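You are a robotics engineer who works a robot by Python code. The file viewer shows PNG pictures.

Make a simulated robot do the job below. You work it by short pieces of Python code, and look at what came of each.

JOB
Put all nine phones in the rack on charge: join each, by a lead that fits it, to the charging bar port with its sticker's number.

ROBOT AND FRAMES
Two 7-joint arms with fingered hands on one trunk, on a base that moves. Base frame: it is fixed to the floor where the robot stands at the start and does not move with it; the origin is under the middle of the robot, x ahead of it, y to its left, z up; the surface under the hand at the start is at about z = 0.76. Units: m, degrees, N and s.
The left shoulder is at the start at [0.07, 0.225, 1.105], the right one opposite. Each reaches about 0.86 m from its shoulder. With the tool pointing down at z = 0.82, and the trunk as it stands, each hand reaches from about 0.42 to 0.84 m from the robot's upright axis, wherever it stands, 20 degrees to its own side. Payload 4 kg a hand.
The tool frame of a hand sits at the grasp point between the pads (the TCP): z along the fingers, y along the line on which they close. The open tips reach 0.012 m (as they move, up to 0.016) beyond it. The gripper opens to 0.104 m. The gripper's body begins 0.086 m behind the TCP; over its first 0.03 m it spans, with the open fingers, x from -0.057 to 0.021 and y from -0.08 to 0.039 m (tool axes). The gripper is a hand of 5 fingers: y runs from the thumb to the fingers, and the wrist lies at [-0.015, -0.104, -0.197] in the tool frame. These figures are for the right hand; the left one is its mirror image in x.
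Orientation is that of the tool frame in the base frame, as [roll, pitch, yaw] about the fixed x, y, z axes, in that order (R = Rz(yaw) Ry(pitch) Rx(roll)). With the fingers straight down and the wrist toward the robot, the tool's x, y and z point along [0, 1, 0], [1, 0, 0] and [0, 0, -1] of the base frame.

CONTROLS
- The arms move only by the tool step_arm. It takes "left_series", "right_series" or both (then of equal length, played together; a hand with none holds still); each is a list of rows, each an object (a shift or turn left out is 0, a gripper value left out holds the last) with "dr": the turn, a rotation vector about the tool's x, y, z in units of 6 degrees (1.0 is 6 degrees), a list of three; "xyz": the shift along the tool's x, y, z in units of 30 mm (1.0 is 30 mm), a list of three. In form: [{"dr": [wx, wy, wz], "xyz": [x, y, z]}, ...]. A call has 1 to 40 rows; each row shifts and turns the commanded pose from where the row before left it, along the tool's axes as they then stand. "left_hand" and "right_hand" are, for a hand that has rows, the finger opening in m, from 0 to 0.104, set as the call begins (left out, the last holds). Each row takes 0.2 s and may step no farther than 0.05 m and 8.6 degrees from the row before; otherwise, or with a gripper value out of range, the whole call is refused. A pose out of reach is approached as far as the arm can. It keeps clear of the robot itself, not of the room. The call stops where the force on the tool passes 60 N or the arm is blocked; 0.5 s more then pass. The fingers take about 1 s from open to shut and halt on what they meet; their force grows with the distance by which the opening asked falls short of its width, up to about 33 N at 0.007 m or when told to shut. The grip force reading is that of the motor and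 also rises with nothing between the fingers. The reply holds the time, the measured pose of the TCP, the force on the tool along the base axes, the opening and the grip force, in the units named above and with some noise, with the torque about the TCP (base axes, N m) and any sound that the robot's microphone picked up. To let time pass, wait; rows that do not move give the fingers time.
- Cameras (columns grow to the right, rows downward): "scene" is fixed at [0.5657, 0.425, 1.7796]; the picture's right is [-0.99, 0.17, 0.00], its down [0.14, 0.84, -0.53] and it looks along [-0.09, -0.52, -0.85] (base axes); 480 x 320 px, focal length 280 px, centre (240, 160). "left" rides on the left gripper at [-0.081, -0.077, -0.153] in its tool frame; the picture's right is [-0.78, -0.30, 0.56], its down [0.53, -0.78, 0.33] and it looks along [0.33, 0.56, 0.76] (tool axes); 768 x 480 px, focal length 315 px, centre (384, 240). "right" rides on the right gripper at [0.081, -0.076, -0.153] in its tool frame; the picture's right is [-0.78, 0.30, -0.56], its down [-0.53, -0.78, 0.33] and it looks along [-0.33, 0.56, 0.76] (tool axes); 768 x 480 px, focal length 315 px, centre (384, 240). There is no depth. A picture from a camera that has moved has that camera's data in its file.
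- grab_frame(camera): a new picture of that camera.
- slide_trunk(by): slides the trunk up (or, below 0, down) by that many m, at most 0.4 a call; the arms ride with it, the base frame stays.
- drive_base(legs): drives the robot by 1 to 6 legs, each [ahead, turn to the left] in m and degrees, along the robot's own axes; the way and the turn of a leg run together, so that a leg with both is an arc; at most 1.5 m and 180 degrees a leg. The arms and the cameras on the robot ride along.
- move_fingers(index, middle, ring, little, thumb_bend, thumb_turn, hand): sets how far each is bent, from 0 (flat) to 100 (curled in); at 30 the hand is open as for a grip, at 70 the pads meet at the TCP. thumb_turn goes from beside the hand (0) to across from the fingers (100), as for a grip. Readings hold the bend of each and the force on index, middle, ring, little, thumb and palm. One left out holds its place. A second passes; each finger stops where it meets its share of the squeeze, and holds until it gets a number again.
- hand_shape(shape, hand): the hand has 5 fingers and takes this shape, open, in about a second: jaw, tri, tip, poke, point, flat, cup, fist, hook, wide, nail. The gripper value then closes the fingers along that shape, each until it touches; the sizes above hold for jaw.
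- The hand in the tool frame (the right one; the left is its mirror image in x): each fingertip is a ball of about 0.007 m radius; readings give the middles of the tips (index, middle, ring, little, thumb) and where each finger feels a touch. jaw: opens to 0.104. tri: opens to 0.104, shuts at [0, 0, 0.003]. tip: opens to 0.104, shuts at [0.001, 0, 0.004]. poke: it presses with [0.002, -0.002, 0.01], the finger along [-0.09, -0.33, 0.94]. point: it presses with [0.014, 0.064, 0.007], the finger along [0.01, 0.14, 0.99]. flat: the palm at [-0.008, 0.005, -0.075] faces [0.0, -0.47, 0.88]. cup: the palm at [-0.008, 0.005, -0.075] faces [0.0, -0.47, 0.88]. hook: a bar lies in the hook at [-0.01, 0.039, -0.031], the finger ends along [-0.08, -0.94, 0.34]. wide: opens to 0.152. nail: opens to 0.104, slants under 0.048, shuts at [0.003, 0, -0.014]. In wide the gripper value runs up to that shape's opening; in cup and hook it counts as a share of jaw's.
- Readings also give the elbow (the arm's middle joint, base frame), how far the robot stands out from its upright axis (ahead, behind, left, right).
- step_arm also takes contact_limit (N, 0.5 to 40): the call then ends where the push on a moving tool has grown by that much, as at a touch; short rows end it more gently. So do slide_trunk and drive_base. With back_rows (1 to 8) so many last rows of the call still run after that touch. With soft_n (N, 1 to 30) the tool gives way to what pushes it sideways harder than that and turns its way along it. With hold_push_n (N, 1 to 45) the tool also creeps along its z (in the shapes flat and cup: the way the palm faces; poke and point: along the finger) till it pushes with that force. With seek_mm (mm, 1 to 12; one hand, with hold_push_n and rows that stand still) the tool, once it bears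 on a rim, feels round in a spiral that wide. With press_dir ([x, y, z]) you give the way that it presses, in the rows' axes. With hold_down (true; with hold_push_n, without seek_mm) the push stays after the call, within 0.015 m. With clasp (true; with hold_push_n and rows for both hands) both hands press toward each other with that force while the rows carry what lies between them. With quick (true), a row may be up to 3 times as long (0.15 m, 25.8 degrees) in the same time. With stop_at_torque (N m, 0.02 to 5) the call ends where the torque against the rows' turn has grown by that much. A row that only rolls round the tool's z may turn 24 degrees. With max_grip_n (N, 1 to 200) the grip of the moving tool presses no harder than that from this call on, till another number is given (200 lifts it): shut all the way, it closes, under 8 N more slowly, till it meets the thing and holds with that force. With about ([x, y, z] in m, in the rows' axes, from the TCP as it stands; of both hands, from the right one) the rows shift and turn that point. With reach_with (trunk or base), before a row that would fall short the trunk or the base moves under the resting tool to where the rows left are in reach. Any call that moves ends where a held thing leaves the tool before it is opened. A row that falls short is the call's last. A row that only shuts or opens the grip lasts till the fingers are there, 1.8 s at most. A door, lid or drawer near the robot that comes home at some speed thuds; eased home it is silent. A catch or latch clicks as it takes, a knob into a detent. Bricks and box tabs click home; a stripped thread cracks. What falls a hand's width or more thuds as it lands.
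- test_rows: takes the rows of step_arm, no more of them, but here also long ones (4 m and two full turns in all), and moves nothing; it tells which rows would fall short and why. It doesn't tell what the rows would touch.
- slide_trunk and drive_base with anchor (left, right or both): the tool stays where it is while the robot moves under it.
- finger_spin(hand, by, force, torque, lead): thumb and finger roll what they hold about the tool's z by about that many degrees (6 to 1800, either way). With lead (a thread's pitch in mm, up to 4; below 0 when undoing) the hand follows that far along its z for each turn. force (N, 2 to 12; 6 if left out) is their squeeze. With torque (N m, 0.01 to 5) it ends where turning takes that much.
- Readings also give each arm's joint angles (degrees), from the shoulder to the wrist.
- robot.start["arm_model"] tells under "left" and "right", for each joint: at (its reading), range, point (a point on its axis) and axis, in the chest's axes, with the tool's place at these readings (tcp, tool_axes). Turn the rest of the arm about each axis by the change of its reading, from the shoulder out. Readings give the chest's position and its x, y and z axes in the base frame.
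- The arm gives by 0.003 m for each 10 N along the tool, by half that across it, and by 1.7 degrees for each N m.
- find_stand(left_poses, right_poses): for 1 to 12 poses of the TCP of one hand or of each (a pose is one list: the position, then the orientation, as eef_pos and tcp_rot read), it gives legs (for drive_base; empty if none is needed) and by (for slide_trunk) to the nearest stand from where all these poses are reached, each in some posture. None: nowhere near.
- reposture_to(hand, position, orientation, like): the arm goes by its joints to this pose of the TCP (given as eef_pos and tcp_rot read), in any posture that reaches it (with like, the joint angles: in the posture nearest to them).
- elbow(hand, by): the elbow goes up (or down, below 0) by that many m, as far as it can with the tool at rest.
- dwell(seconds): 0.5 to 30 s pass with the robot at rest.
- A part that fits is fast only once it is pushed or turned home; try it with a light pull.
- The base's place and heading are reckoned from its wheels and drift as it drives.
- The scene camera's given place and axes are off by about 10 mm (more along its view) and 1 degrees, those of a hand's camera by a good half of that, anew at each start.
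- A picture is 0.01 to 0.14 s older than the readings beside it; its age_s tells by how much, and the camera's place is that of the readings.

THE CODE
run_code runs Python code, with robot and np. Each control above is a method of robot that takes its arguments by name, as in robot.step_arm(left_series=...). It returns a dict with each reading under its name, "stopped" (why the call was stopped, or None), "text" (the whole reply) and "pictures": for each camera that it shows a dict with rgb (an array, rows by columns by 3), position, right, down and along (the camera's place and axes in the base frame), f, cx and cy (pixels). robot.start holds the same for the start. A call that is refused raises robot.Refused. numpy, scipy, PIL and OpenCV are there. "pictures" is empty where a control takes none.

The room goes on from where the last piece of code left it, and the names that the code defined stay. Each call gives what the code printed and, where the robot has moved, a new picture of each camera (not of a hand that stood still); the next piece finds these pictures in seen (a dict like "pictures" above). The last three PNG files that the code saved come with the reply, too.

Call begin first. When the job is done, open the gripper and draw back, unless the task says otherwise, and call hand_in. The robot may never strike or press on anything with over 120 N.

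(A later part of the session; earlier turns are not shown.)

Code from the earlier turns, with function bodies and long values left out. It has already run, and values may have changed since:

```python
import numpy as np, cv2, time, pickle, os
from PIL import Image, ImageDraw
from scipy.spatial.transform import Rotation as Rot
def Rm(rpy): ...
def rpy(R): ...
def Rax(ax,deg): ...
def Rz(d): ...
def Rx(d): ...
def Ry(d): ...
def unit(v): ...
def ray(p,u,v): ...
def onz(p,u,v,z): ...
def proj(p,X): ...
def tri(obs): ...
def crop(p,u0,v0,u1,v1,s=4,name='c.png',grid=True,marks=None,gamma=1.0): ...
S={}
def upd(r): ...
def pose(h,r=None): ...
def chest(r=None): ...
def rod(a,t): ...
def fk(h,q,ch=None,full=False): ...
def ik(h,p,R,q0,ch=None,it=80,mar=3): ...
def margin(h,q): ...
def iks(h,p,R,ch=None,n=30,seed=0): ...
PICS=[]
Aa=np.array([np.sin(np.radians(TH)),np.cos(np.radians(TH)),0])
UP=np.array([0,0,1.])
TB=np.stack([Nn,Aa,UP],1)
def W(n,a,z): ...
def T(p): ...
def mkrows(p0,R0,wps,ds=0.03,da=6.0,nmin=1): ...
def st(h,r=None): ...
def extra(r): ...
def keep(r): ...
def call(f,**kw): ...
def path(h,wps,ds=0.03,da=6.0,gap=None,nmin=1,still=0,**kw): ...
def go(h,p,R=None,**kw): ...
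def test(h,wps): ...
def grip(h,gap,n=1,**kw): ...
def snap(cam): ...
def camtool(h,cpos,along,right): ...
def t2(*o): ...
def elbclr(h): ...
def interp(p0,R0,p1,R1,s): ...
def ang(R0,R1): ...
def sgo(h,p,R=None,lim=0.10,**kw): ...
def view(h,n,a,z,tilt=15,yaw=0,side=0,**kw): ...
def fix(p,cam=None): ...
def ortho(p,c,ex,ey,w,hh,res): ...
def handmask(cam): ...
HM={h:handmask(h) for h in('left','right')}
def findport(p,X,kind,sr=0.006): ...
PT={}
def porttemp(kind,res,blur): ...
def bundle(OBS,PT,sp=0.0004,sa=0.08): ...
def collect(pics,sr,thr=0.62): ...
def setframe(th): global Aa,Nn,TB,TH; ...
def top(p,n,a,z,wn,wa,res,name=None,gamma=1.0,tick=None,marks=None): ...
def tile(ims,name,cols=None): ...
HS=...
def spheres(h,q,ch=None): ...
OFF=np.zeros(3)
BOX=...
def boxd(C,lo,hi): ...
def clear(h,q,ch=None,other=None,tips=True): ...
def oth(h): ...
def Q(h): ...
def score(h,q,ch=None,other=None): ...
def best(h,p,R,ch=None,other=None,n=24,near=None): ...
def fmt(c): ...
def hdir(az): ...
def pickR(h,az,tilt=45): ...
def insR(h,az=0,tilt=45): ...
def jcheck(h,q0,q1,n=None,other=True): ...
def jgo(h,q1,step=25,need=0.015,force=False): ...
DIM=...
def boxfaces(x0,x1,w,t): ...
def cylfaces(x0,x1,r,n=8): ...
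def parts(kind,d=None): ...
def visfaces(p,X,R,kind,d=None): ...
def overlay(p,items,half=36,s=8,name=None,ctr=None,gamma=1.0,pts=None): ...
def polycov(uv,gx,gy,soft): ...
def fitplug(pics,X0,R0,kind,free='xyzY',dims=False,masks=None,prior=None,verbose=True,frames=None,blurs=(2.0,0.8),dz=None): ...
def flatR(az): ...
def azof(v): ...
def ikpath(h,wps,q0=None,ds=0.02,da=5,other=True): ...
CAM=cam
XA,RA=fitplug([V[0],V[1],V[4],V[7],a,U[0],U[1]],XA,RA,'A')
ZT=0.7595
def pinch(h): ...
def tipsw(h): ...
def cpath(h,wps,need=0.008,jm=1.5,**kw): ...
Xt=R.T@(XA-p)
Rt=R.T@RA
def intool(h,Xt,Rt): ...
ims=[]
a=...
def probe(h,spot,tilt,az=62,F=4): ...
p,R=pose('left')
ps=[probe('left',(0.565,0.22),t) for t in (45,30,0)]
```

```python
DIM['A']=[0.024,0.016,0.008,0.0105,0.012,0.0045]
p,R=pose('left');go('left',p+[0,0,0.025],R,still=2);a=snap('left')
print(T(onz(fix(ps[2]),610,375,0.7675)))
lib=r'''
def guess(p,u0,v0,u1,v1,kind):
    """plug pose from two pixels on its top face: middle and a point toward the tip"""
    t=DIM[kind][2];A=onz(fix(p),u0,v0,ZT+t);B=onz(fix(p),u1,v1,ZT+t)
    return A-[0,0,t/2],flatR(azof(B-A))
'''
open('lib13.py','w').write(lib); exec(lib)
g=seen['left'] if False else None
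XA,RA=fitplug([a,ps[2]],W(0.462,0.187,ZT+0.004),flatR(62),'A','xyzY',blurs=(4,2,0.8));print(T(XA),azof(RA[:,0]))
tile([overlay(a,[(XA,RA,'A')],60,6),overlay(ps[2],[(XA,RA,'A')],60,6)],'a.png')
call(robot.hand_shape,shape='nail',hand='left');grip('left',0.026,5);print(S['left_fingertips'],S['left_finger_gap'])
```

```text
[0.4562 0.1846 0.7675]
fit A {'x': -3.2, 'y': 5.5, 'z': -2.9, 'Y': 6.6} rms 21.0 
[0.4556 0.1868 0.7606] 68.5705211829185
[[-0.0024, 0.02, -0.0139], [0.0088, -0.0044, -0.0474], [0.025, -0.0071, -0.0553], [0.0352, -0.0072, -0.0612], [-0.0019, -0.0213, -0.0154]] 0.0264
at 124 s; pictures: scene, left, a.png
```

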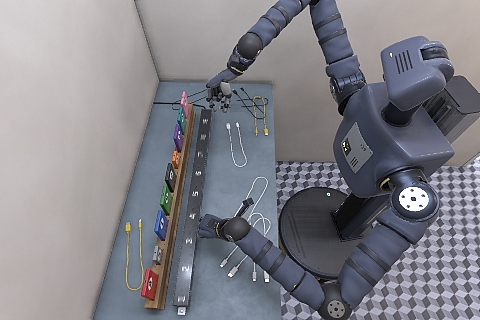

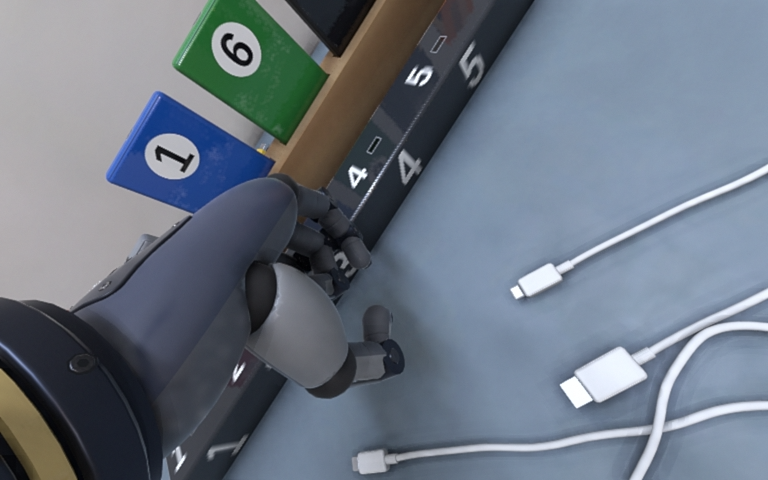

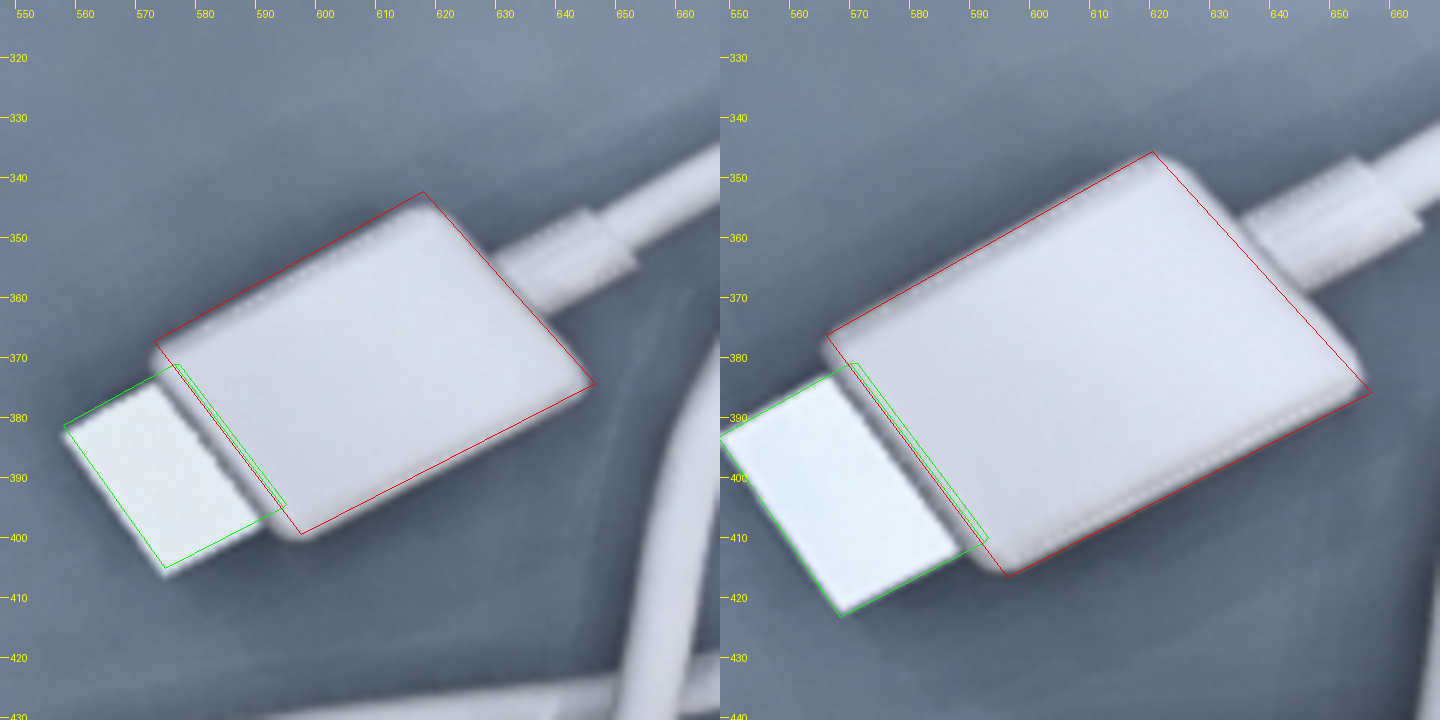

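```python
DIM['A']=[0.0255,0.0162,0.008,0.0095,0.012,0.0045];DIM['C']=[0.0215,0.0122,0.007,0.0062,0.0083,0.0026]
XC,RC=fitplug([a,ps[2]],W(0.5055,0.1645,ZT+0.0035),flatR(62.6),'C','xyY');print(T(XC),azof(RC[:,0]))
lib=r'''
def rel(h,dw,n=1,still=0,gap=None,**kw):
    """shift by a world vector, counted from the commanded pose"""
    R=pose(h)[1];a={h+'_series':[{'xyz':(R.T@np.array(dw,float)/n/0.03).tolist()}]*n+[{'xyz':[0,0,0]}]*still}
    if gap is not None: a[h+'_hand']=gap
    return call(robot.step_arm,**a,**kw)
def tl(h,v): return (pose(h)[1].T@np.array(v,float)).tolist()
def fst(h,r):
    print('  tips',np.array(r[h+'_fingertips'])[[0,4]].tolist(),'touch',[t for t in r.get(h+'_touch',[]) if t],'ff',r[h+'_finger forces'],'grip',r[h+'_grip_force'],'gap',r[h+'_finger_gap'],'h',((tipsw(h)[:,2]-ZT)*1e3).round(1),'F',T(r.get(h+'_mean force',r[h+'_ft_force'])).round(1),r['stopped'] or '')
def intool(h,Xt,Rt):
    p,R=pose(h);return p+R@Xt,R@Rt
'''
open('lib14.py','w').write(lib); exec(lib)
grip('left',0.022,4)
Rg=pickR('left',azof(RC[:,0]),40);G=np.array([XC[0],XC[1],ZT+0.007])-Rg@pinch('left')
cpath('left',[(G+[0,0,0.05],Rg),(G+[0,0,0.012],Rg)],still=2);go('left',G+[0,0,0.006],Rg,still=2);st('left')
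a=snap('left');i0=overlay(a,[(XC,RC,'C')],50,6,None,pts=tipsw('left'),gamma=0.7)
r=rel('left',[0,0,-0.009],9,contact_limit=2.5);fst('left',r)
r=rel('left',[0,0,0],3,hold_push_n=3,press_dir=tl('left',-UP));fst('left',r)
a=snap('left');i1=overlay(a,[(XC,RC,'C')],50,6,None,pts=tipsw('left'),gamma=0.7)
r=rel('left',[0,0,0],3,gap=0.0,max_grip_n=5,hold_push_n=3,press_dir=tl('left',-UP));fst('left',r)
a=snap('left');i2=overlay(a,[(XC,RC,'C')],50,6,None,pts=tipsw('left'),gamma=0.7)
tile([i0,i1,i2],'a.png')
```

```text
fit C {'x': -0.6, 'y': 0.4, 'Y': -0.3} rms 21.6 
[0.5049 0.1642 0.763 ] 62.343094437697616
left t 128.2 T [0.5105 0.1738 0.7641] F [ 0.3 -0.2 -0.2] gap 0.0222 ff [0.0, 0.1, 0.0, 0.0, 0.0, 0.1] q [56.4, 24.9, -85.7, 109.1, 6.3, -85.0, 31.5] elb [0.24 0.41 0.94] stop None
  > left joints allow a turn about the tool's z of: [210.0, -100.0]
stopped in row 9 (left hand): the force on the tool changed by as much as was asked; the commanded pose now lies on the row's line, as far along as the tool got
  tips [[-0.0018, 0.018, -0.0134], [-0.0021, -0.0194, -0.0144]] touch [[-0.0063, 0.0145, -0.0054]] ff [1.1, 0.0, 0.1, 0.1, 0.0, 0.0] grip 0.1 gap 0.0213 h [8.2 8.9] F [-0.8  0.3  0.8] stopped in row 9 (left hand): the force on the tool changed by as much as was asked; the commanded pose now lies on the row's line, as far along as the tool got
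  tips [[-0.0018, 0.018, -0.0134], [-0.0021, -0.0194, -0.0144]] touch [[-0.0057, 0.0139, -0.007]] ff [2.6, 0.1, 0.0, 0.0, 0.2, 0.0] grip 0.0 gap 0.0219 h [8.1 8.8] F [-0.3  0.2  1.8] 
  tips [[-0.0042, 0.0101, -0.0137], [-0.0027, -0.0145, -0.0147]] touch [[-0.0055, 0.0053, -0.0086], [-0.0037, -0.0077, -0.0131]] ff [3.2, 0.1, 0.0, 0.1, 1.1, 0.0] grip 4.6 gap 0.0092 h [7.2 9. ] F [ 1.4 -0.7  3.6]
at 132 s; pictures: scene, left, a.png
```

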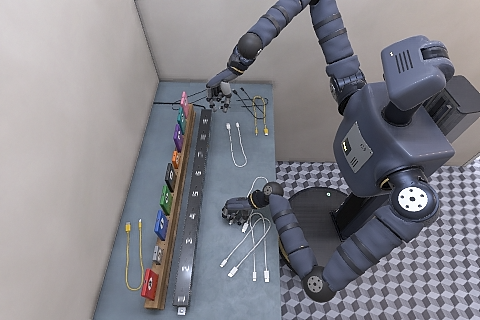

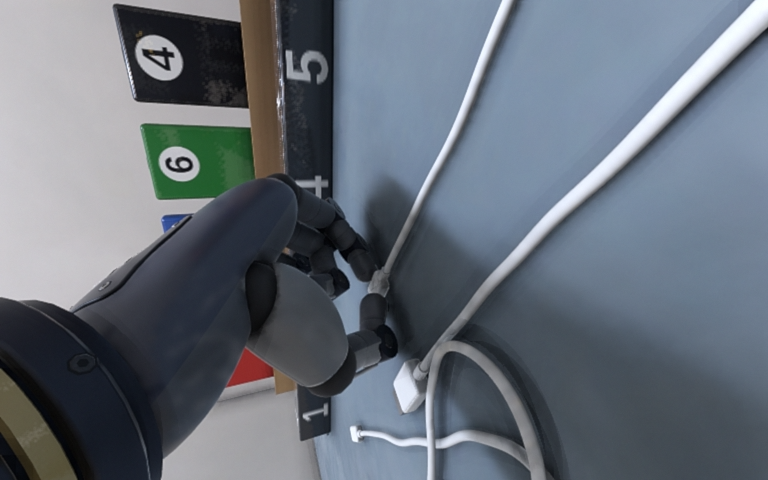

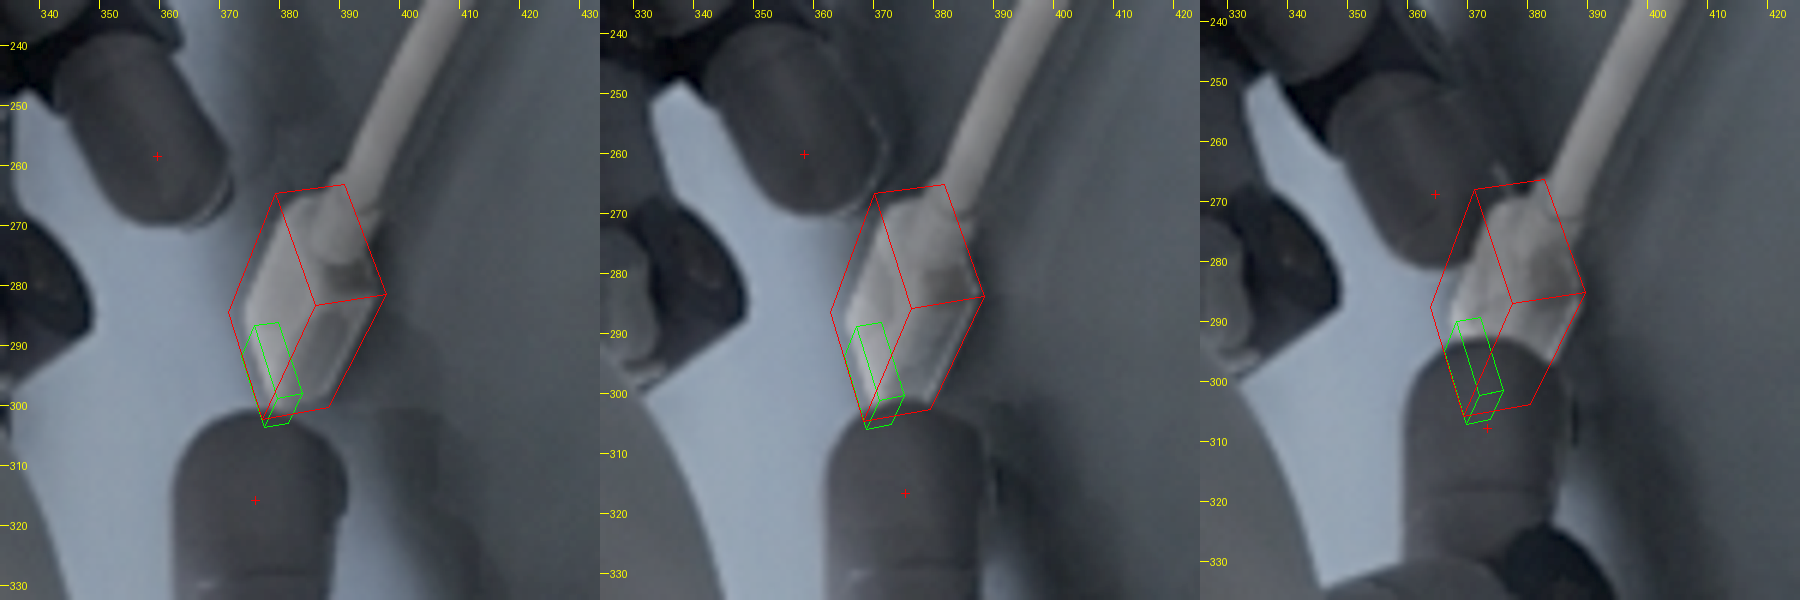

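```python
p,R=pose('left');Xt=R.T@(XC-p);Rt=R.T@RC;print(Xt)
r=rel('left',[0,0,0.007],4,3);fst('left',r)
ims=[overlay(snap('left'),[(*intool('left',Xt,Rt),'C')],32,7,None,pts=tipsw('left'),gamma=0.7)]
for g in (8,12,18,25):
    r=grip('left',0.0,5,max_grip_n=g);fst('left',r)
    ims.append(overlay(snap('left'),[(*intool('left',Xt,Rt),'C')],32,7,None,pts=tipsw('left'),gamma=0.7))
    if r['stopped'] or r['left_finger_gap']<0.003: break
tile(ims,'a.png',3)
```

```text
[-0.0057 -0.0017 -0.0101]
  tips [[-0.0042, 0.0101, -0.0137], [-0.0029, -0.0132, -0.0163]] touch [[-0.0028, 0.0044, -0.0094], [-0.003, -0.0078, -0.0086]] ff [1.7, 0.1, 0.0, 0.1, 1.9, 0.0] grip 2.9 gap 0.0082 h [13.7 16.6] F [ 0.   0.2 -0.3] 
  tips [[-0.0026, 0.0097, -0.0144], [-0.0027, -0.0124, -0.0146]] touch [[-0.0039, 0.0048, -0.009], [-0.003, -0.0077, -0.0074]] ff [2.6, 0.0, 0.1, 0.1, 2.7, 0.1] grip 4.2 gap 0.0076 h [15.2 15.4] F [ 0.  -0.1 -0. ] 
  tips [[-0.0036, 0.0088, -0.0134], [-0.0023, -0.013, -0.0151]] touch [[-0.0036, 0.0044, -0.0076], [-0.0031, -0.0077, -0.0069]] ff [4.4, 0.0, 0.0, 0.0, 4.5, 0.0] grip 5.3 gap 0.0053 h [13.8 16. ] F [ 0.  -0.1 -0.2] 
  tips [[-0.0036, 0.0088, -0.0134], [-0.0023, -0.013, -0.0151]] touch [[-0.0046, 0.0046, -0.0069], [-0.0049, -0.0076, -0.0066]] ff [7.2, 0.0, 0.0, 0.1, 7.3, 0.0] grip 7.6 gap 0.0051 h [13.8 16. ] F [ 0.1 -0.1  0. ] 
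  tips [[-0.0041, 0.0088, -0.0131], [-0.0023, -0.013, -0.0151]] touch [[-0.0048, 0.0041, -0.007], [-0.005, -0.0085, -0.0068]] ff [9.2, 0.1, 0.1, 0.0, 9.4, 0.1] grip 11.0 gap 0.0048 h [13.2 16. ] F [-0.1 -0.1  0.1]
at 139 s; pictures: scene, left, a.png
```

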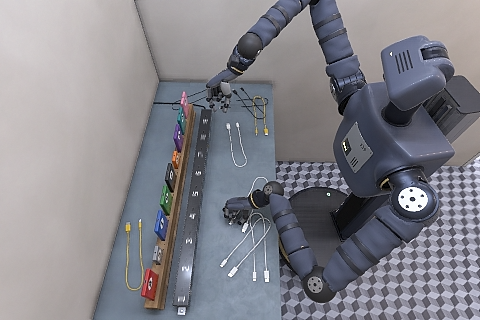

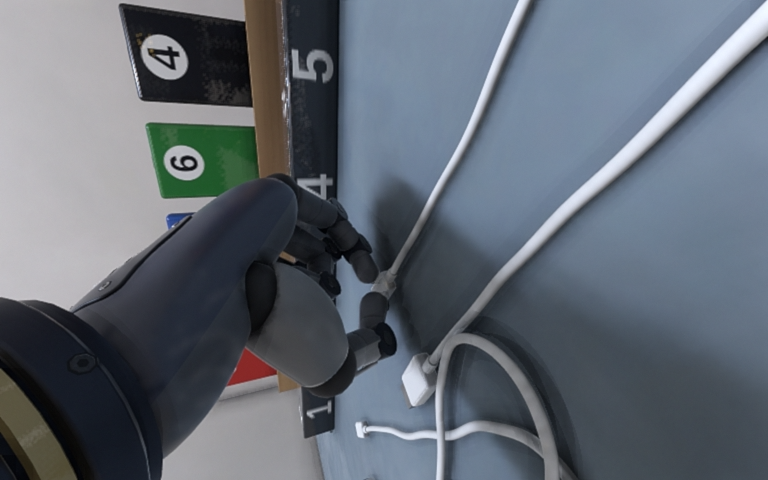

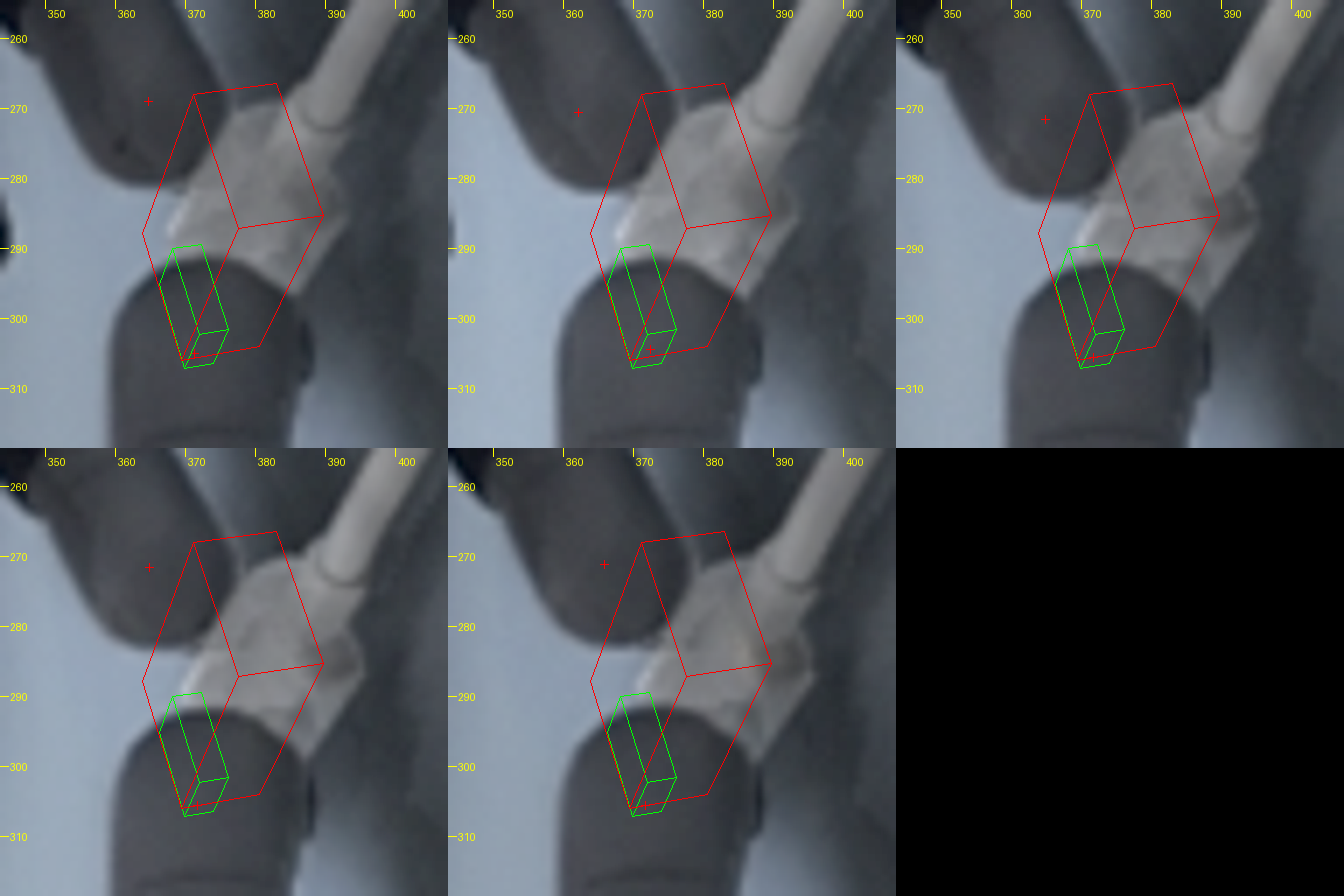

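```python
lib=r'''
def camof(h,p,R):
    c,Rc=CAM[h];Rw=R@Rc;return dict(position=p+R@c,right=Rw[:,0],down=Rw[:,1],along=Rw[:,2],f=314.6,cx=384.,cy=240.)
def occl(cp,X,h2,q2,skip=0.022):
    C,r=spheres(h2,q2);d=X-cp;L=np.linalg.norm(d);d=d/L;s=np.clip((C-cp)@d,0,L)
    k=np.linalg.norm(C-X,axis=1)>skip
    return (np.linalg.norm(C-cp-s[:,None]*d,axis=1)-r)[k].min()
def findview(h,X,az,el,dist=(0.14,0.24),daz=20,dele=10,n=250,oq=None,seed=0,q0=None,need=0.03,show=True):
    """camera of hand h at azimuth az, elevation el as seen from X"""
    rs=np.random.RandomState(seed);q0=Q(h) if q0 is None else q0;oq=Q(oth(h)) if oq is None else oq;out=[]
    for i in range(n):
        A=az+rs.uniform(-1,1)*daz;E=np.radians(el+rs.uniform(-1,1)*dele);D=rs.uniform(*dist)
        cp=X+D*(hdir(A)*np.cos(E)+UP*np.sin(E))
        u=rs.uniform(90,370);v=rs.uniform(70,410)
        if h=='left': u=767-u
        if HM[h][int(v)-30:int(v)+30,int(u)-30:int(u)+30].any(): continue
        rc=unit([(u-384)/314.6,(v-240)/314.6,1]);d=unit(X-cp)
        R0=Rot.align_vectors([d],[rc])[0].as_matrix();Rw=Rax(d,rs.uniform(0,360))@R0
        R=Rw@CAM[h][1].T;p=cp-R@CAM[h][0]
        hs=HS[:,:3]*[-1 if h=='left' else 1,1,1];Ct=(p+hs@R.T)@TB-OFF
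        if min((boxd(Ct,lo,hi)-HS[:,3]).min() for lo,hi in BOX.values())<need: continue
        q,ok=ik(h,p,R,q0,it=40,mar=6)
        if not ok: continue
        c=clear(h,q,other=oq)
        if min(c.values())<need or occl(cp,X,oth(h),oq)<0.004: continue
        out.append((np.abs(q-q0).max()/150+D*rc[2]*8-min(min(c.values()),0.06)*15+abs(A-az)/100,q,A,np.degrees(E),D,(u,v),c))
    out.sort(key=lambda o:o[0]);res=[]
    for o in out[:12]:
        m=jcheck(h,q0,o[1])
        if min(m.values())>0.015: res.append(o)
        if len(res)>=3: break
    if show:
        print(len(out),'views')
        for o in res: print('  ',o[1].round(),'az %.0f el %.0f d %.2f'%o[2:5],np.round(o[5]),'clr',round(min(o[6].values()),3))
    return [o[1] for o in res]
'''
open('lib15.py','w').write(lib); exec(lib)
Xt=np.array([-0.007,-0.0017,-0.0085]);Ri=insR('left',0,40)
X=W(0.57,0.27,0.80);pi=X-Ri@Xt
p,R=pose('left');wps=[(p+[0,0,0.05],R),(pi+[0,0,0.03],Ri),(pi,Ri)];qs,m=ikpath('left',wps);print(fmt(m))
t0=time.time();vq=findview('right',X,-70,20,oq=qs[-1],n=1200);print(time.time()-t0)
```

```text
{'table': 0.02, 'bar': 0.073, 'rack': 0.142, 'phones': 0.166, 'wall': 0.204, 'body': 0.128, 'other': 0.22, 'jm': 19.418}
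0 views
3.6733875274658203
at 139 s; pictures: none, as the robot has not moved
```

```python
r=cpath('left',wps,ds=0.02,da=5,still=2);fst('left',r);st('left')
ims=[overlay(snap('left'),[(*intool('left',Xt,Rt),'C')],32,7,None,pts=tipsw('left'),gamma=0.7)]
Image.fromarray(PICS[-1]['rgb']).save('b.png')
r=rel('left',[0,0,-0.015],3,2);r=rel('left',[0,0,-0.012],12,contact_limit=2);fst('left',r);print('centre h',intool('left',Xt,Rt)[0][2]-ZT)
for k in range(5):
    r=rel('left',[0,0,-0.001],1,3);fst('left',r);print('centre h',intool('left',Xt,Rt)[0][2]-ZT)
    ims.append(overlay(snap('left'),[(*intool('left',Xt,Rt),'C')],32,7,None,pts=tipsw('left'),gamma=0.7))
    if r['stopped'] or S['left_mean force'][2]>8: break
tile(ims,'a.png',3)
```

```text
> left joints allow a turn about the tool's z of: [360.0, -90.0]
stopped in row 35 (left hand): the held thing left the tool; the commanded pose is now the measured one
  tips [[-0.0038, 0.0038, -0.013], [-0.0024, -0.0071, -0.0153]] touch [] ff [0.0, 0.0, 0.0, 0.1, 0.0, 0.0] grip 15.5 gap 0.0 h [46.2 46.6] F [ 1.1 -0.2  0.1] stopped in row 35 (left hand): the held thing left the tool; the commanded pose is now the measured one
left t 145.8 T [0.574  0.2714 0.7945] F [ 1.1 -0.2  0.1] gap 0.0 ff [0.0, 0.0, 0.0, 0.1, 0.0, 0.0] q [27.9, 14.9, -45.0, 99.9, -27.3, -91.8, 133.1] elb [0.16 0.34 0.83] stop stopped in row 35 (left hand): the held thing left the tool; the commanded pose is now the measured one
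  > left joints allow a turn about the tool's z of: [360.0, -90.0]
stopped in row 10 (left hand): the force on the tool changed by as much as was asked; the commanded pose now lies on the row's line, as far along as the tool got
  tips [[-0.0052, 0.0032, -0.0134], [-0.0024, -0.0062, -0.0151]] touch [[0.0492, 0.0103, -0.041]] ff [0.0, 0.0, 0.0, 1.0, 0.0, 0.0] grip 25.2 gap 0.0 h [25.9 24.8] F [ 0.3 -0.5  0.8] stopped in row 10 (left hand): the force on the tool changed by as much as was asked; the commanded pose now lies on the row's line, as far along as the tool got
centre h 0.024107610032994442
  tips [[-0.0052, 0.0032, -0.0134], [-0.0024, -0.0062, -0.0151]] touch [[0.0483, 0.0101, -0.0404]] ff [0.0, 0.0, 0.0, 2.6, 0.1, 0.0] grip 25.6 gap 0.0 h [25.5 24.4] F [0.3 0.3 2.3] 
centre h 0.023711187605957806
  tips [[-0.0052, 0.0032, -0.0134], [-0.0024, -0.0062, -0.0151]] touch [[0.0488, 0.0102, -0.0412]] ff [0.0, 0.0, 0.0, 2.9, 0.0, 0.1] grip 24.8 gap 0.0 h [25.4 24.3] F [0.2 0.6 2.9] 
centre h 0.02360921383871506
  tips [[-0.0052, 0.0032, -0.0134], [-0.0024, -0.0062, -0.0151]] touch [[0.0483, 0.0099, -0.0411]] ff [0.0, 0.0, 0.0, 4.6, 0.1, 0.0] grip 24.9 gap 0.0 h [24.6 23.5] F [0.4 0.4 4.4] 
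centre h 0.022810759869269948
  tips [[-0.0052, 0.0032, -0.0134], [-0.0024, -0.0062, -0.0151]] touch [[0.0483, 0.0104, -0.0409]] ff [0.0, 0.1, 0.1, 5.9, 0.0, 0.0] grip 24.8 gap 0.0 h [24.2 23.1] F [0.2 0.5 6.6] 
centre h 0.022417733748777202
  tips [[-0.0052, 0.0032, -0.0134], [-0.0024, -0.0062, -0.0151]] touch [[0.0475, 0.0096, -0.042]] ff [0.0, 0.1, 0.0, 7.7, 0.0, 0.1] grip 24.9 gap 0.0 h [23.4 22.3] F [0.9 0.5 8.5] 
centre h 0.02161914764783468
at 159 s; pictures: scene, left, b.png, a.png
```

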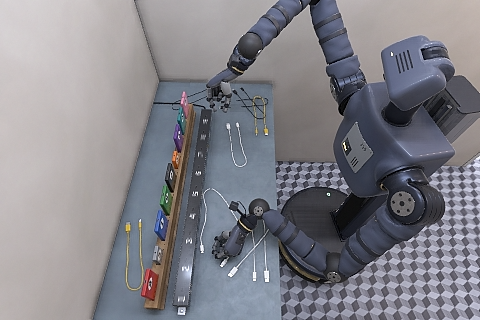

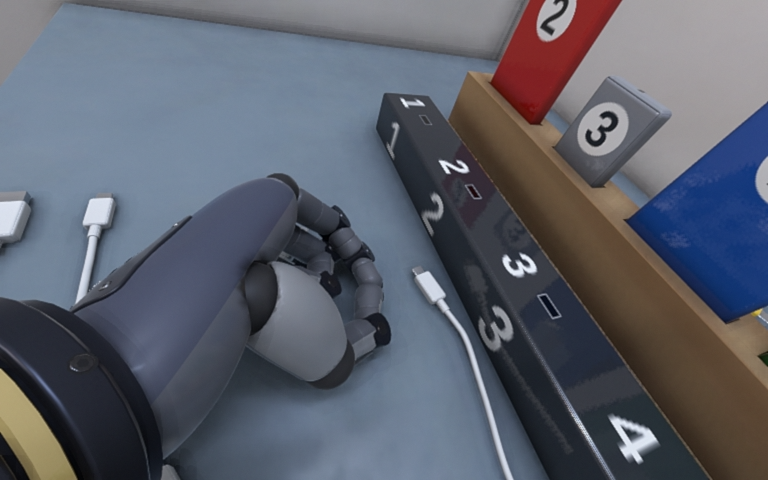

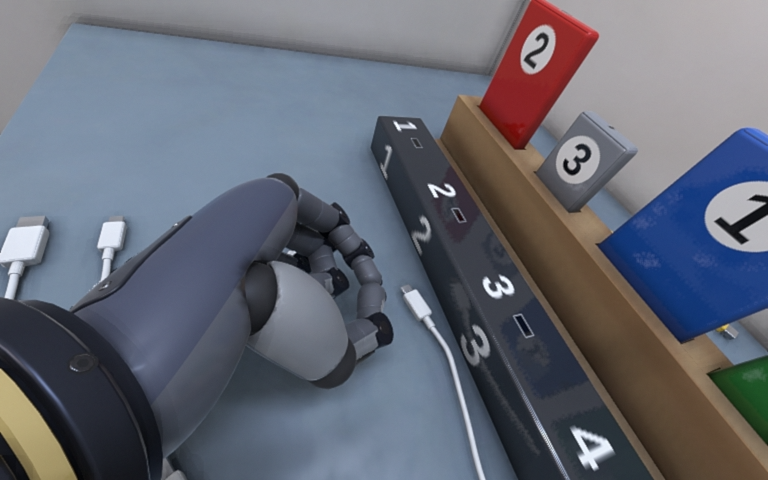

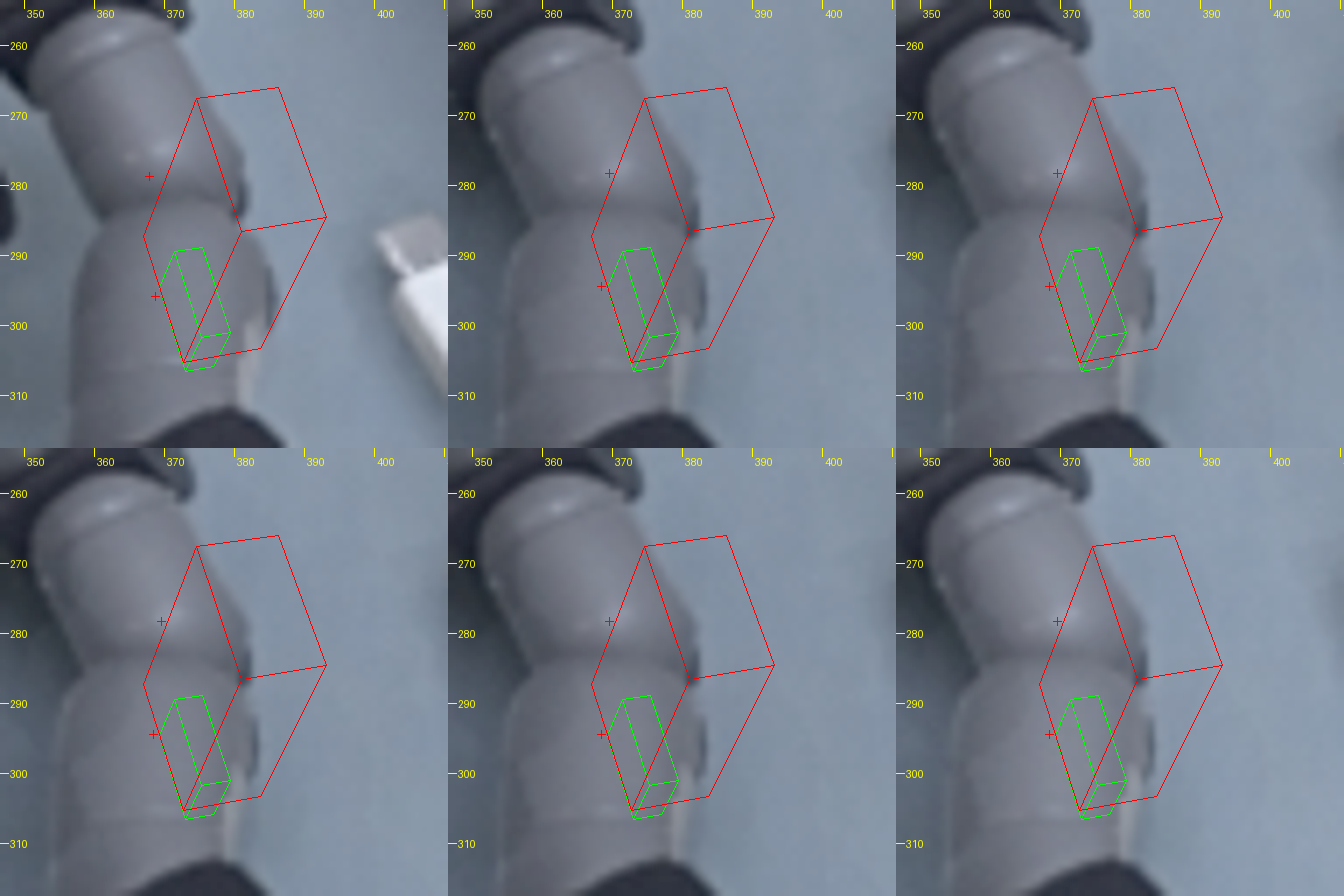

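```python
r=rel('left',[0,0,0.06],3,1,gap=0.03,max_grip_n=200)
lib=r'''
HS[8]=(-0.011,0.014,-0.042,.013);HS[9]=(-0.028,0.012,-0.046,.013);HS[10]=(-0.043,0.010,-0.051,.013)
class Stop(Exception): pass
def chk(r):
    if r['stopped']: raise Stop(r['stopped'])
    return r
def look(h,n,a,z,tilt=15,yaw=0,side=0):
    along=TB@Rx(side)@np.array([np.sin(np.radians(tilt)),0,-np.cos(np.radians(tilt))])
    p,R=camtool(h,W(n,a,z),along,Rz(yaw)@(-Aa));return moveto(h,p,R) and snap(h)
def nullopt(h,p,R,q,qref,n=14):
    """best posture for a pose near qref"""
    rs=np.random.RandomState(1);c=[];oq=Q(oth(h))
    for i in range(n):
        qq,ok=ik(h,p,R,q+rs.randn(7)*(0 if i==0 else 25),it=40)
        if ok: c.append((score(h,qq,other=oq)-np.abs(qq-qref).max()/120,qq))
    c.sort(key=lambda t:-t[0]);return [t[1] for t in c]
def moveto(h,p,R,need=0.015,step=30):
    q0=Q(h);c0=clear(h,q0,other=Q(oth(h)))
    qs=nullopt(h,p,R,q0,q0)
    for q in qs[:5]:
        m=jcheck(h,q0,q);c1=clear(h,q,other=Q(oth(h)))
        if all(v>=min(need,c0[k]-0.002) for k,v in m.items()):
            jgo(h,q,step,need);return call(robot.dwell,seconds=0.5)
    raise Stop('no way: %d postures %s'%(len(qs),fmt(m) if qs else ''))
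'''
open('lib16.py','w').write(lib); exec(lib)
a=look('left',0.45,0.30,1.06,10,0);st('left');top(a,0.50,0.2,0.764,0.34,0.6,0.0005,'a.png')
```

```text
left t 167.1 T [0.448  0.3    0.8716] F [-0.1 -0.2 -0.1] gap 0.0308 ff [0.0, 0.0, 0.1, 0.1, 0.0, 0.1] q [47.7, 53.5, -41.2, 109.4, 73.5, -82.5, 63.6] elb [0.12 0.52 0.97] stop None
at 167 s; pictures: scene, left, a.png
```

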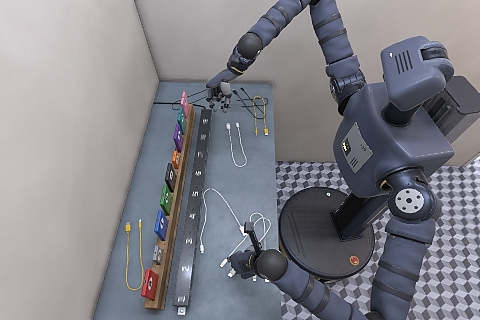

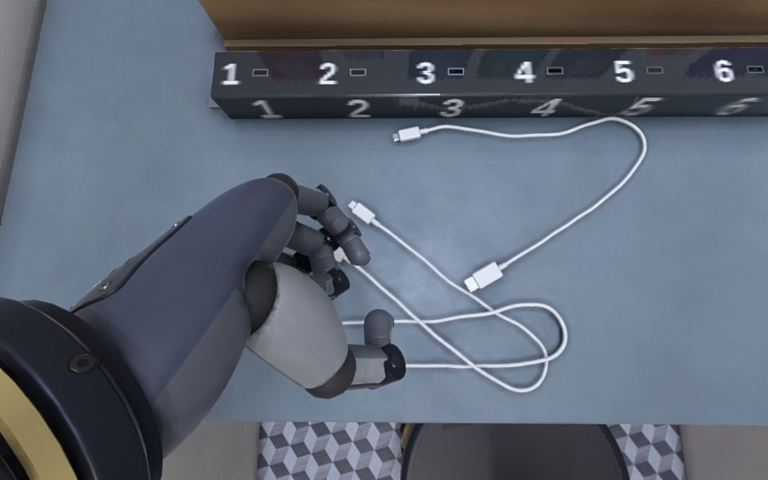

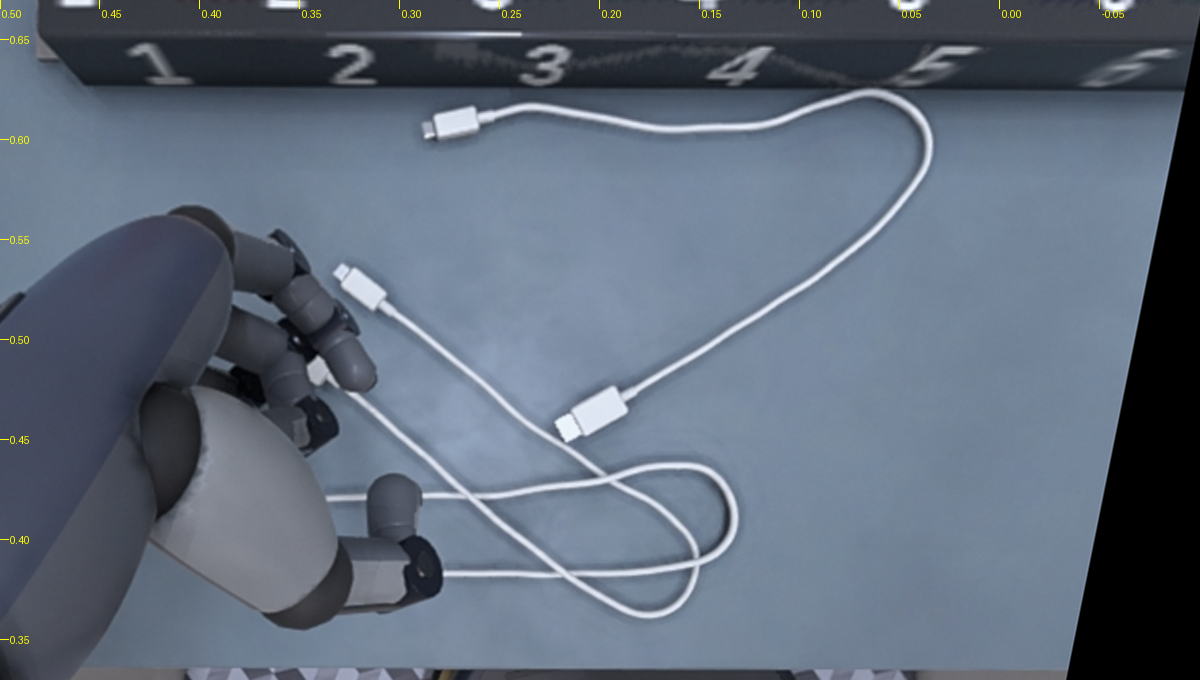

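```python
XA,RA=fitplug([a],W(0.464,0.197,ZT+0.004),flatR(115),'A','xyY',blurs=(3,1.5,0.8));print(T(XA),azof(RA[:,0]))
lib=r'''
def hover(h,X,Rp,kind,tilt,back=0.0,extra_gap=0.009):
    grip(h,DIM[kind][1]+extra_gap,4,max_grip_n=200)
    Rg=pickR(h,azof(Rp[:,0]),tilt);c=X-Rp[:,0]*back;G=np.array([c[0],c[1],ZT+0.008])-Rg@np.array([-0.0028 if h=='left' else 0.0028,-0.001,-0.0143])
    return G,Rg
def close_on(h,X,Rp,kind,G,Rg,g=5,push=3):
    chk(go(h,G+[0,0,0.005],Rg,still=2));ims=[overlay(snap(h),[(X,Rp,kind)],45,5,None,pts=tipsw(h),gamma=0.7)]
    r=rel(h,[0,0,-0.009],9,contact_limit=2.5);fst(h,r)
    r=rel(h,[0,0,0],3,hold_push_n=push,press_dir=tl(h,-UP));fst(h,r)
    r=rel(h,[0,0,0],3,gap=0.0,max_grip_n=g,hold_push_n=push,press_dir=tl(h,-UP));fst(h,r)
    ims.append(overlay(snap(h),[(X,Rp,kind)],45,5,None,pts=tipsw(h),gamma=0.7))
    p,R=pose(h);return R.T@(X-p),R.T@Rp,ims
def held(h,Xt,Rt,kind,half=45,s=5,cam=None):
    return overlay(snap(cam or h),[(*intool(h,Xt,Rt),kind)],half,s,None,pts=tipsw(h),gamma=0.7)
'''
open('lib17.py','w').write(lib); exec(lib)
G,Rg=hover('left',XA,RA,'A',30)
moveto('left',G+[0,0,0.05],Rg);st('left');cpath('left',[(G+[0,0,0.012],Rg)],still=2)
Xt,Rt,ims=close_on('left',XA,RA,'A',G,Rg);print(Xt)
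r=rel('left',[0,0,0.008],4,3);fst('left',r);ims.append(held('left',Xt,Rt,'A'))
r=call(robot.dwell,seconds=10);fst('left',r);ims.append(held('left',Xt,Rt,'A'))
tile(ims,'a.png',4)
```

```text
fit A {'x': 3.6, 'y': -2.1, 'Y': 4.1} rms 14.2 
[0.4644 0.2011 0.7635] 119.09484869038316
left t 172.7 T [0.462  0.21   0.8093] F [-0.2  0.2 -0.2] gap 0.0247 ff [0.0, 0.0, 0.0, 0.1, 0.0, 0.0] q [89.5, 13.9, -110.4, 102.0, 55.6, -106.0, 96.5] elb [0.33 0.36 1.1 ] stop None
  > left joints allow a turn about the tool's z of: [190.0, -90.0]
stopped in row 7 (left hand): the force on the tool changed by as much as was asked; the commanded pose now lies on the row's line, as far along as the tool got
  tips [[-0.0023, 0.0192, -0.0143], [-0.0026, -0.0214, -0.0149]] touch [[-0.0066, 0.0158, -0.0061]] ff [0.4, 0.1, 0.0, 0.0, 0.0, 0.1] grip 0.1 gap 0.0254 h [9.1 9.8] F [ 0.3 -0.5  0.8] stopped in row 7 (left hand): the force on the tool changed by as much as was asked; the commanded pose now lies on the row's line, as far along as the tool got
  tips [[-0.0023, 0.0192, -0.0143], [-0.0026, -0.0214, -0.0149]] touch [[-0.0063, 0.0162, -0.0074]] ff [2.5, 0.1, 0.1, 0.1, 0.0, 0.0] grip 0.1 gap 0.0259 h [8.8 9.4] F [-0.2  0.5  2.1] 
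  tips [[-0.0028, 0.0123, -0.0145], [-0.0033, -0.0148, -0.0148]] touch [[-0.0031, 0.0072, -0.009], [-0.0029, -0.0093, -0.0126]] ff [7.1, 0.1, 0.0, 0.1, 5.5, 0.1] grip 4.9 gap 0.0125 h [8.8 8.9] F [0.5 0.7 3. ] 
[-0.0048 -0.0006 -0.01  ]
  tips [[-0.0026, 0.0124, -0.0129], [-0.0033, -0.0148, -0.0148]] touch [[-0.0023, 0.0067, -0.0117], [-0.0034, -0.0091, -0.0123]] ff [4.3, 0.1, 0.0, 0.0, 4.2, 0.1] grip 2.5 gap 0.0106 h [13.6 15.2] F [0.1 0.2 0.2] 
  tips [[-0.0026, 0.0124, -0.0129], [-0.0033, -0.0148, -0.0148]] touch [[-0.0026, 0.007, -0.0123], [-0.0027, -0.0093, -0.012]] ff [4.2, 0.1, 0.0, 0.0, 4.2, 0.0] grip 3.1 gap 0.0106 h [13.5 15.1] F [-0.   0.1 -0. ]
at 190 s; pictures: scene, left, a.png
```

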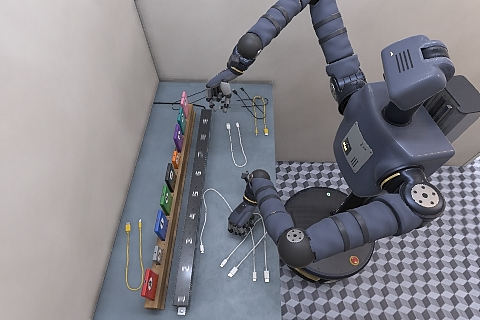

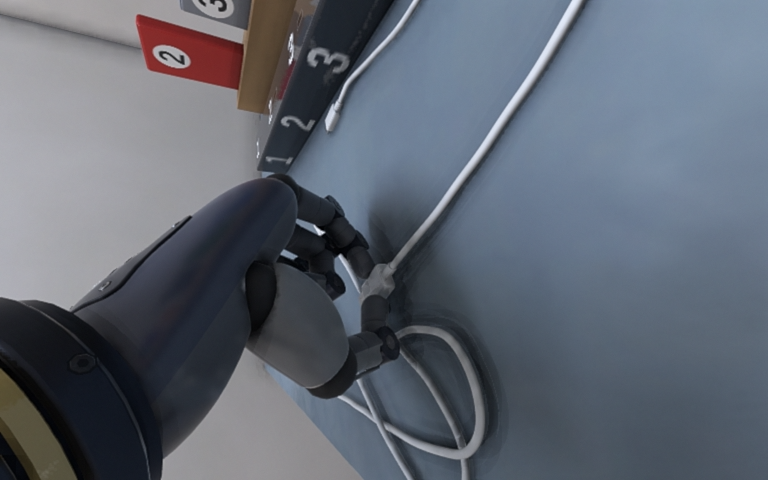

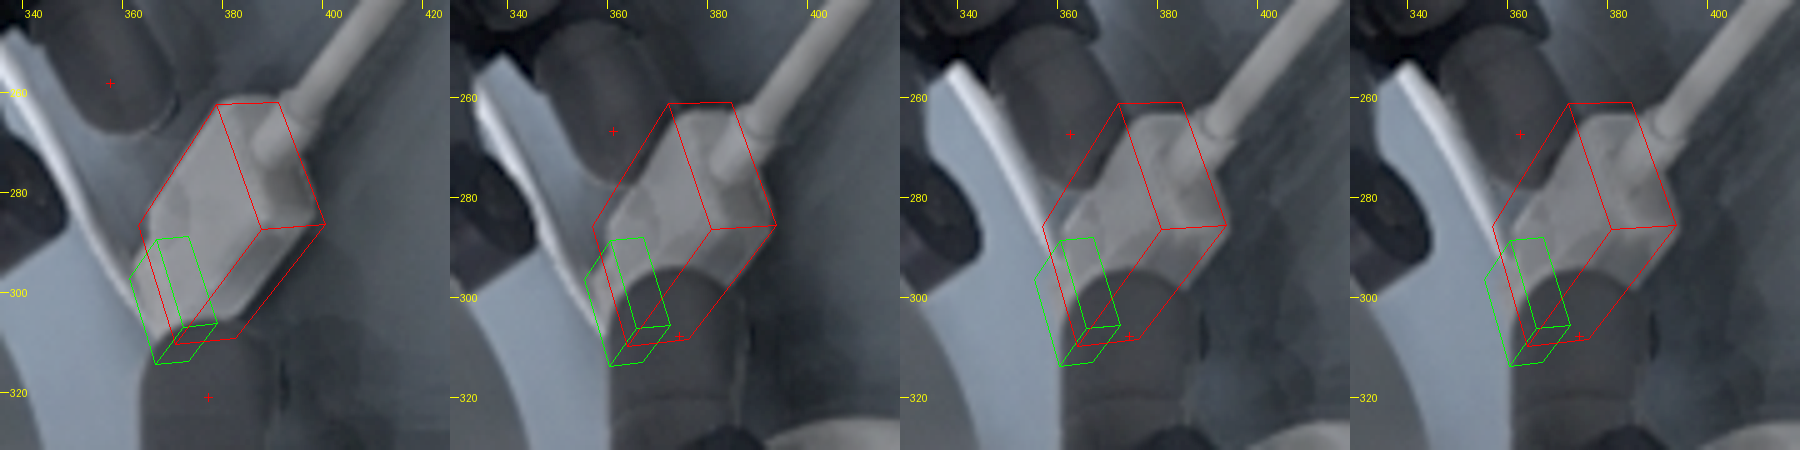

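```python
lib=r'''
def plugR(az=0):
    """plug upright, its top face toward the hand, which points along az"""
    x=-UP;z=-hdir(az);return np.stack([x,np.cross(z,x),z],1)
def toolfor(Xt,Rt,kind,tip,Rp):
    R=Rp@Rt.T;X=np.array(tip)-Rp[:,0]*(DIM[kind][0]/2+DIM[kind][3]);return X-R@Xt,R
def tipof(h,Xt,Rt,kind):
    X,R=intool(h,Xt,Rt);return X+R[:,0]*(DIM[kind][0]/2+DIM[kind][3])
'''
open('lib18.py','w').write(lib); exec(lib)
b2=PT['b2'][0];pi,Ri=toolfor(Xt,Rt,'A',b2+[0,0,0.012],plugR())
p,R=pose('left');pm,Rm_=interp(p,R,pi,Ri,0.6);pm[2]=0.87
wps=[(p+[0,0,0.04],R),(pm,Rm_),(pi+[0,0,0.03],Ri),(pi,Ri)];qs,m=ikpath('left',wps);print(fmt(m),np.round(qs))
r=cpath('left',wps,ds=0.015,da=4,still=2);fst('left',r);st('left');chk(r)
i0=held('left',Xt,Rt,'A',60,7);i0.save('a.png')
vq=findview('right',b2+[0,0,0.012],-80,35,dist=(0.17,0.34),daz=30,dele=20,n=2500,need=0.02)
```

```text
{'table': 0.04, 'bar': 0.019, 'rack': 0.062, 'phones': 0.091, 'wall': 0.176, 'body': 0.212, 'other': 0.187, 'jm': 1.0} [[  91.   13. -114.  102.   58. -104.   98.]
 [  89.   30. -105.  104.   34.  -92.  140.]
 [  71.   29.  -92.   88.    6.  -85.  171.]
 [  65.   28.  -89.   85.    2.  -83.  171.]]
  tips [[-0.0026, 0.0124, -0.0129], [-0.0033, -0.0148, -0.0148]] touch [[-0.0021, 0.0068, -0.0116], [-0.0032, -0.0088, -0.0116]] ff [4.0, 0.0, 0.0, 0.1, 4.0, 0.0] grip 2.4 gap 0.0106 h [74.8 76.4] F [ 0.1  0.  -0.4] 
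left t 197.5 T [0.66   0.3229 0.8257] F [ 0.1  0.  -0.4] gap 0.0106 ff [4.0, 0.0, 0.0, 0.1, 4.0, 0.0] q [63.6, 27.8, -85.7, 84.8, -0.1, -82.8, 169.1] elb [0.25 0.43 0.97] stop None
0 views
at 197 s; pictures: scene, left, a.png
```

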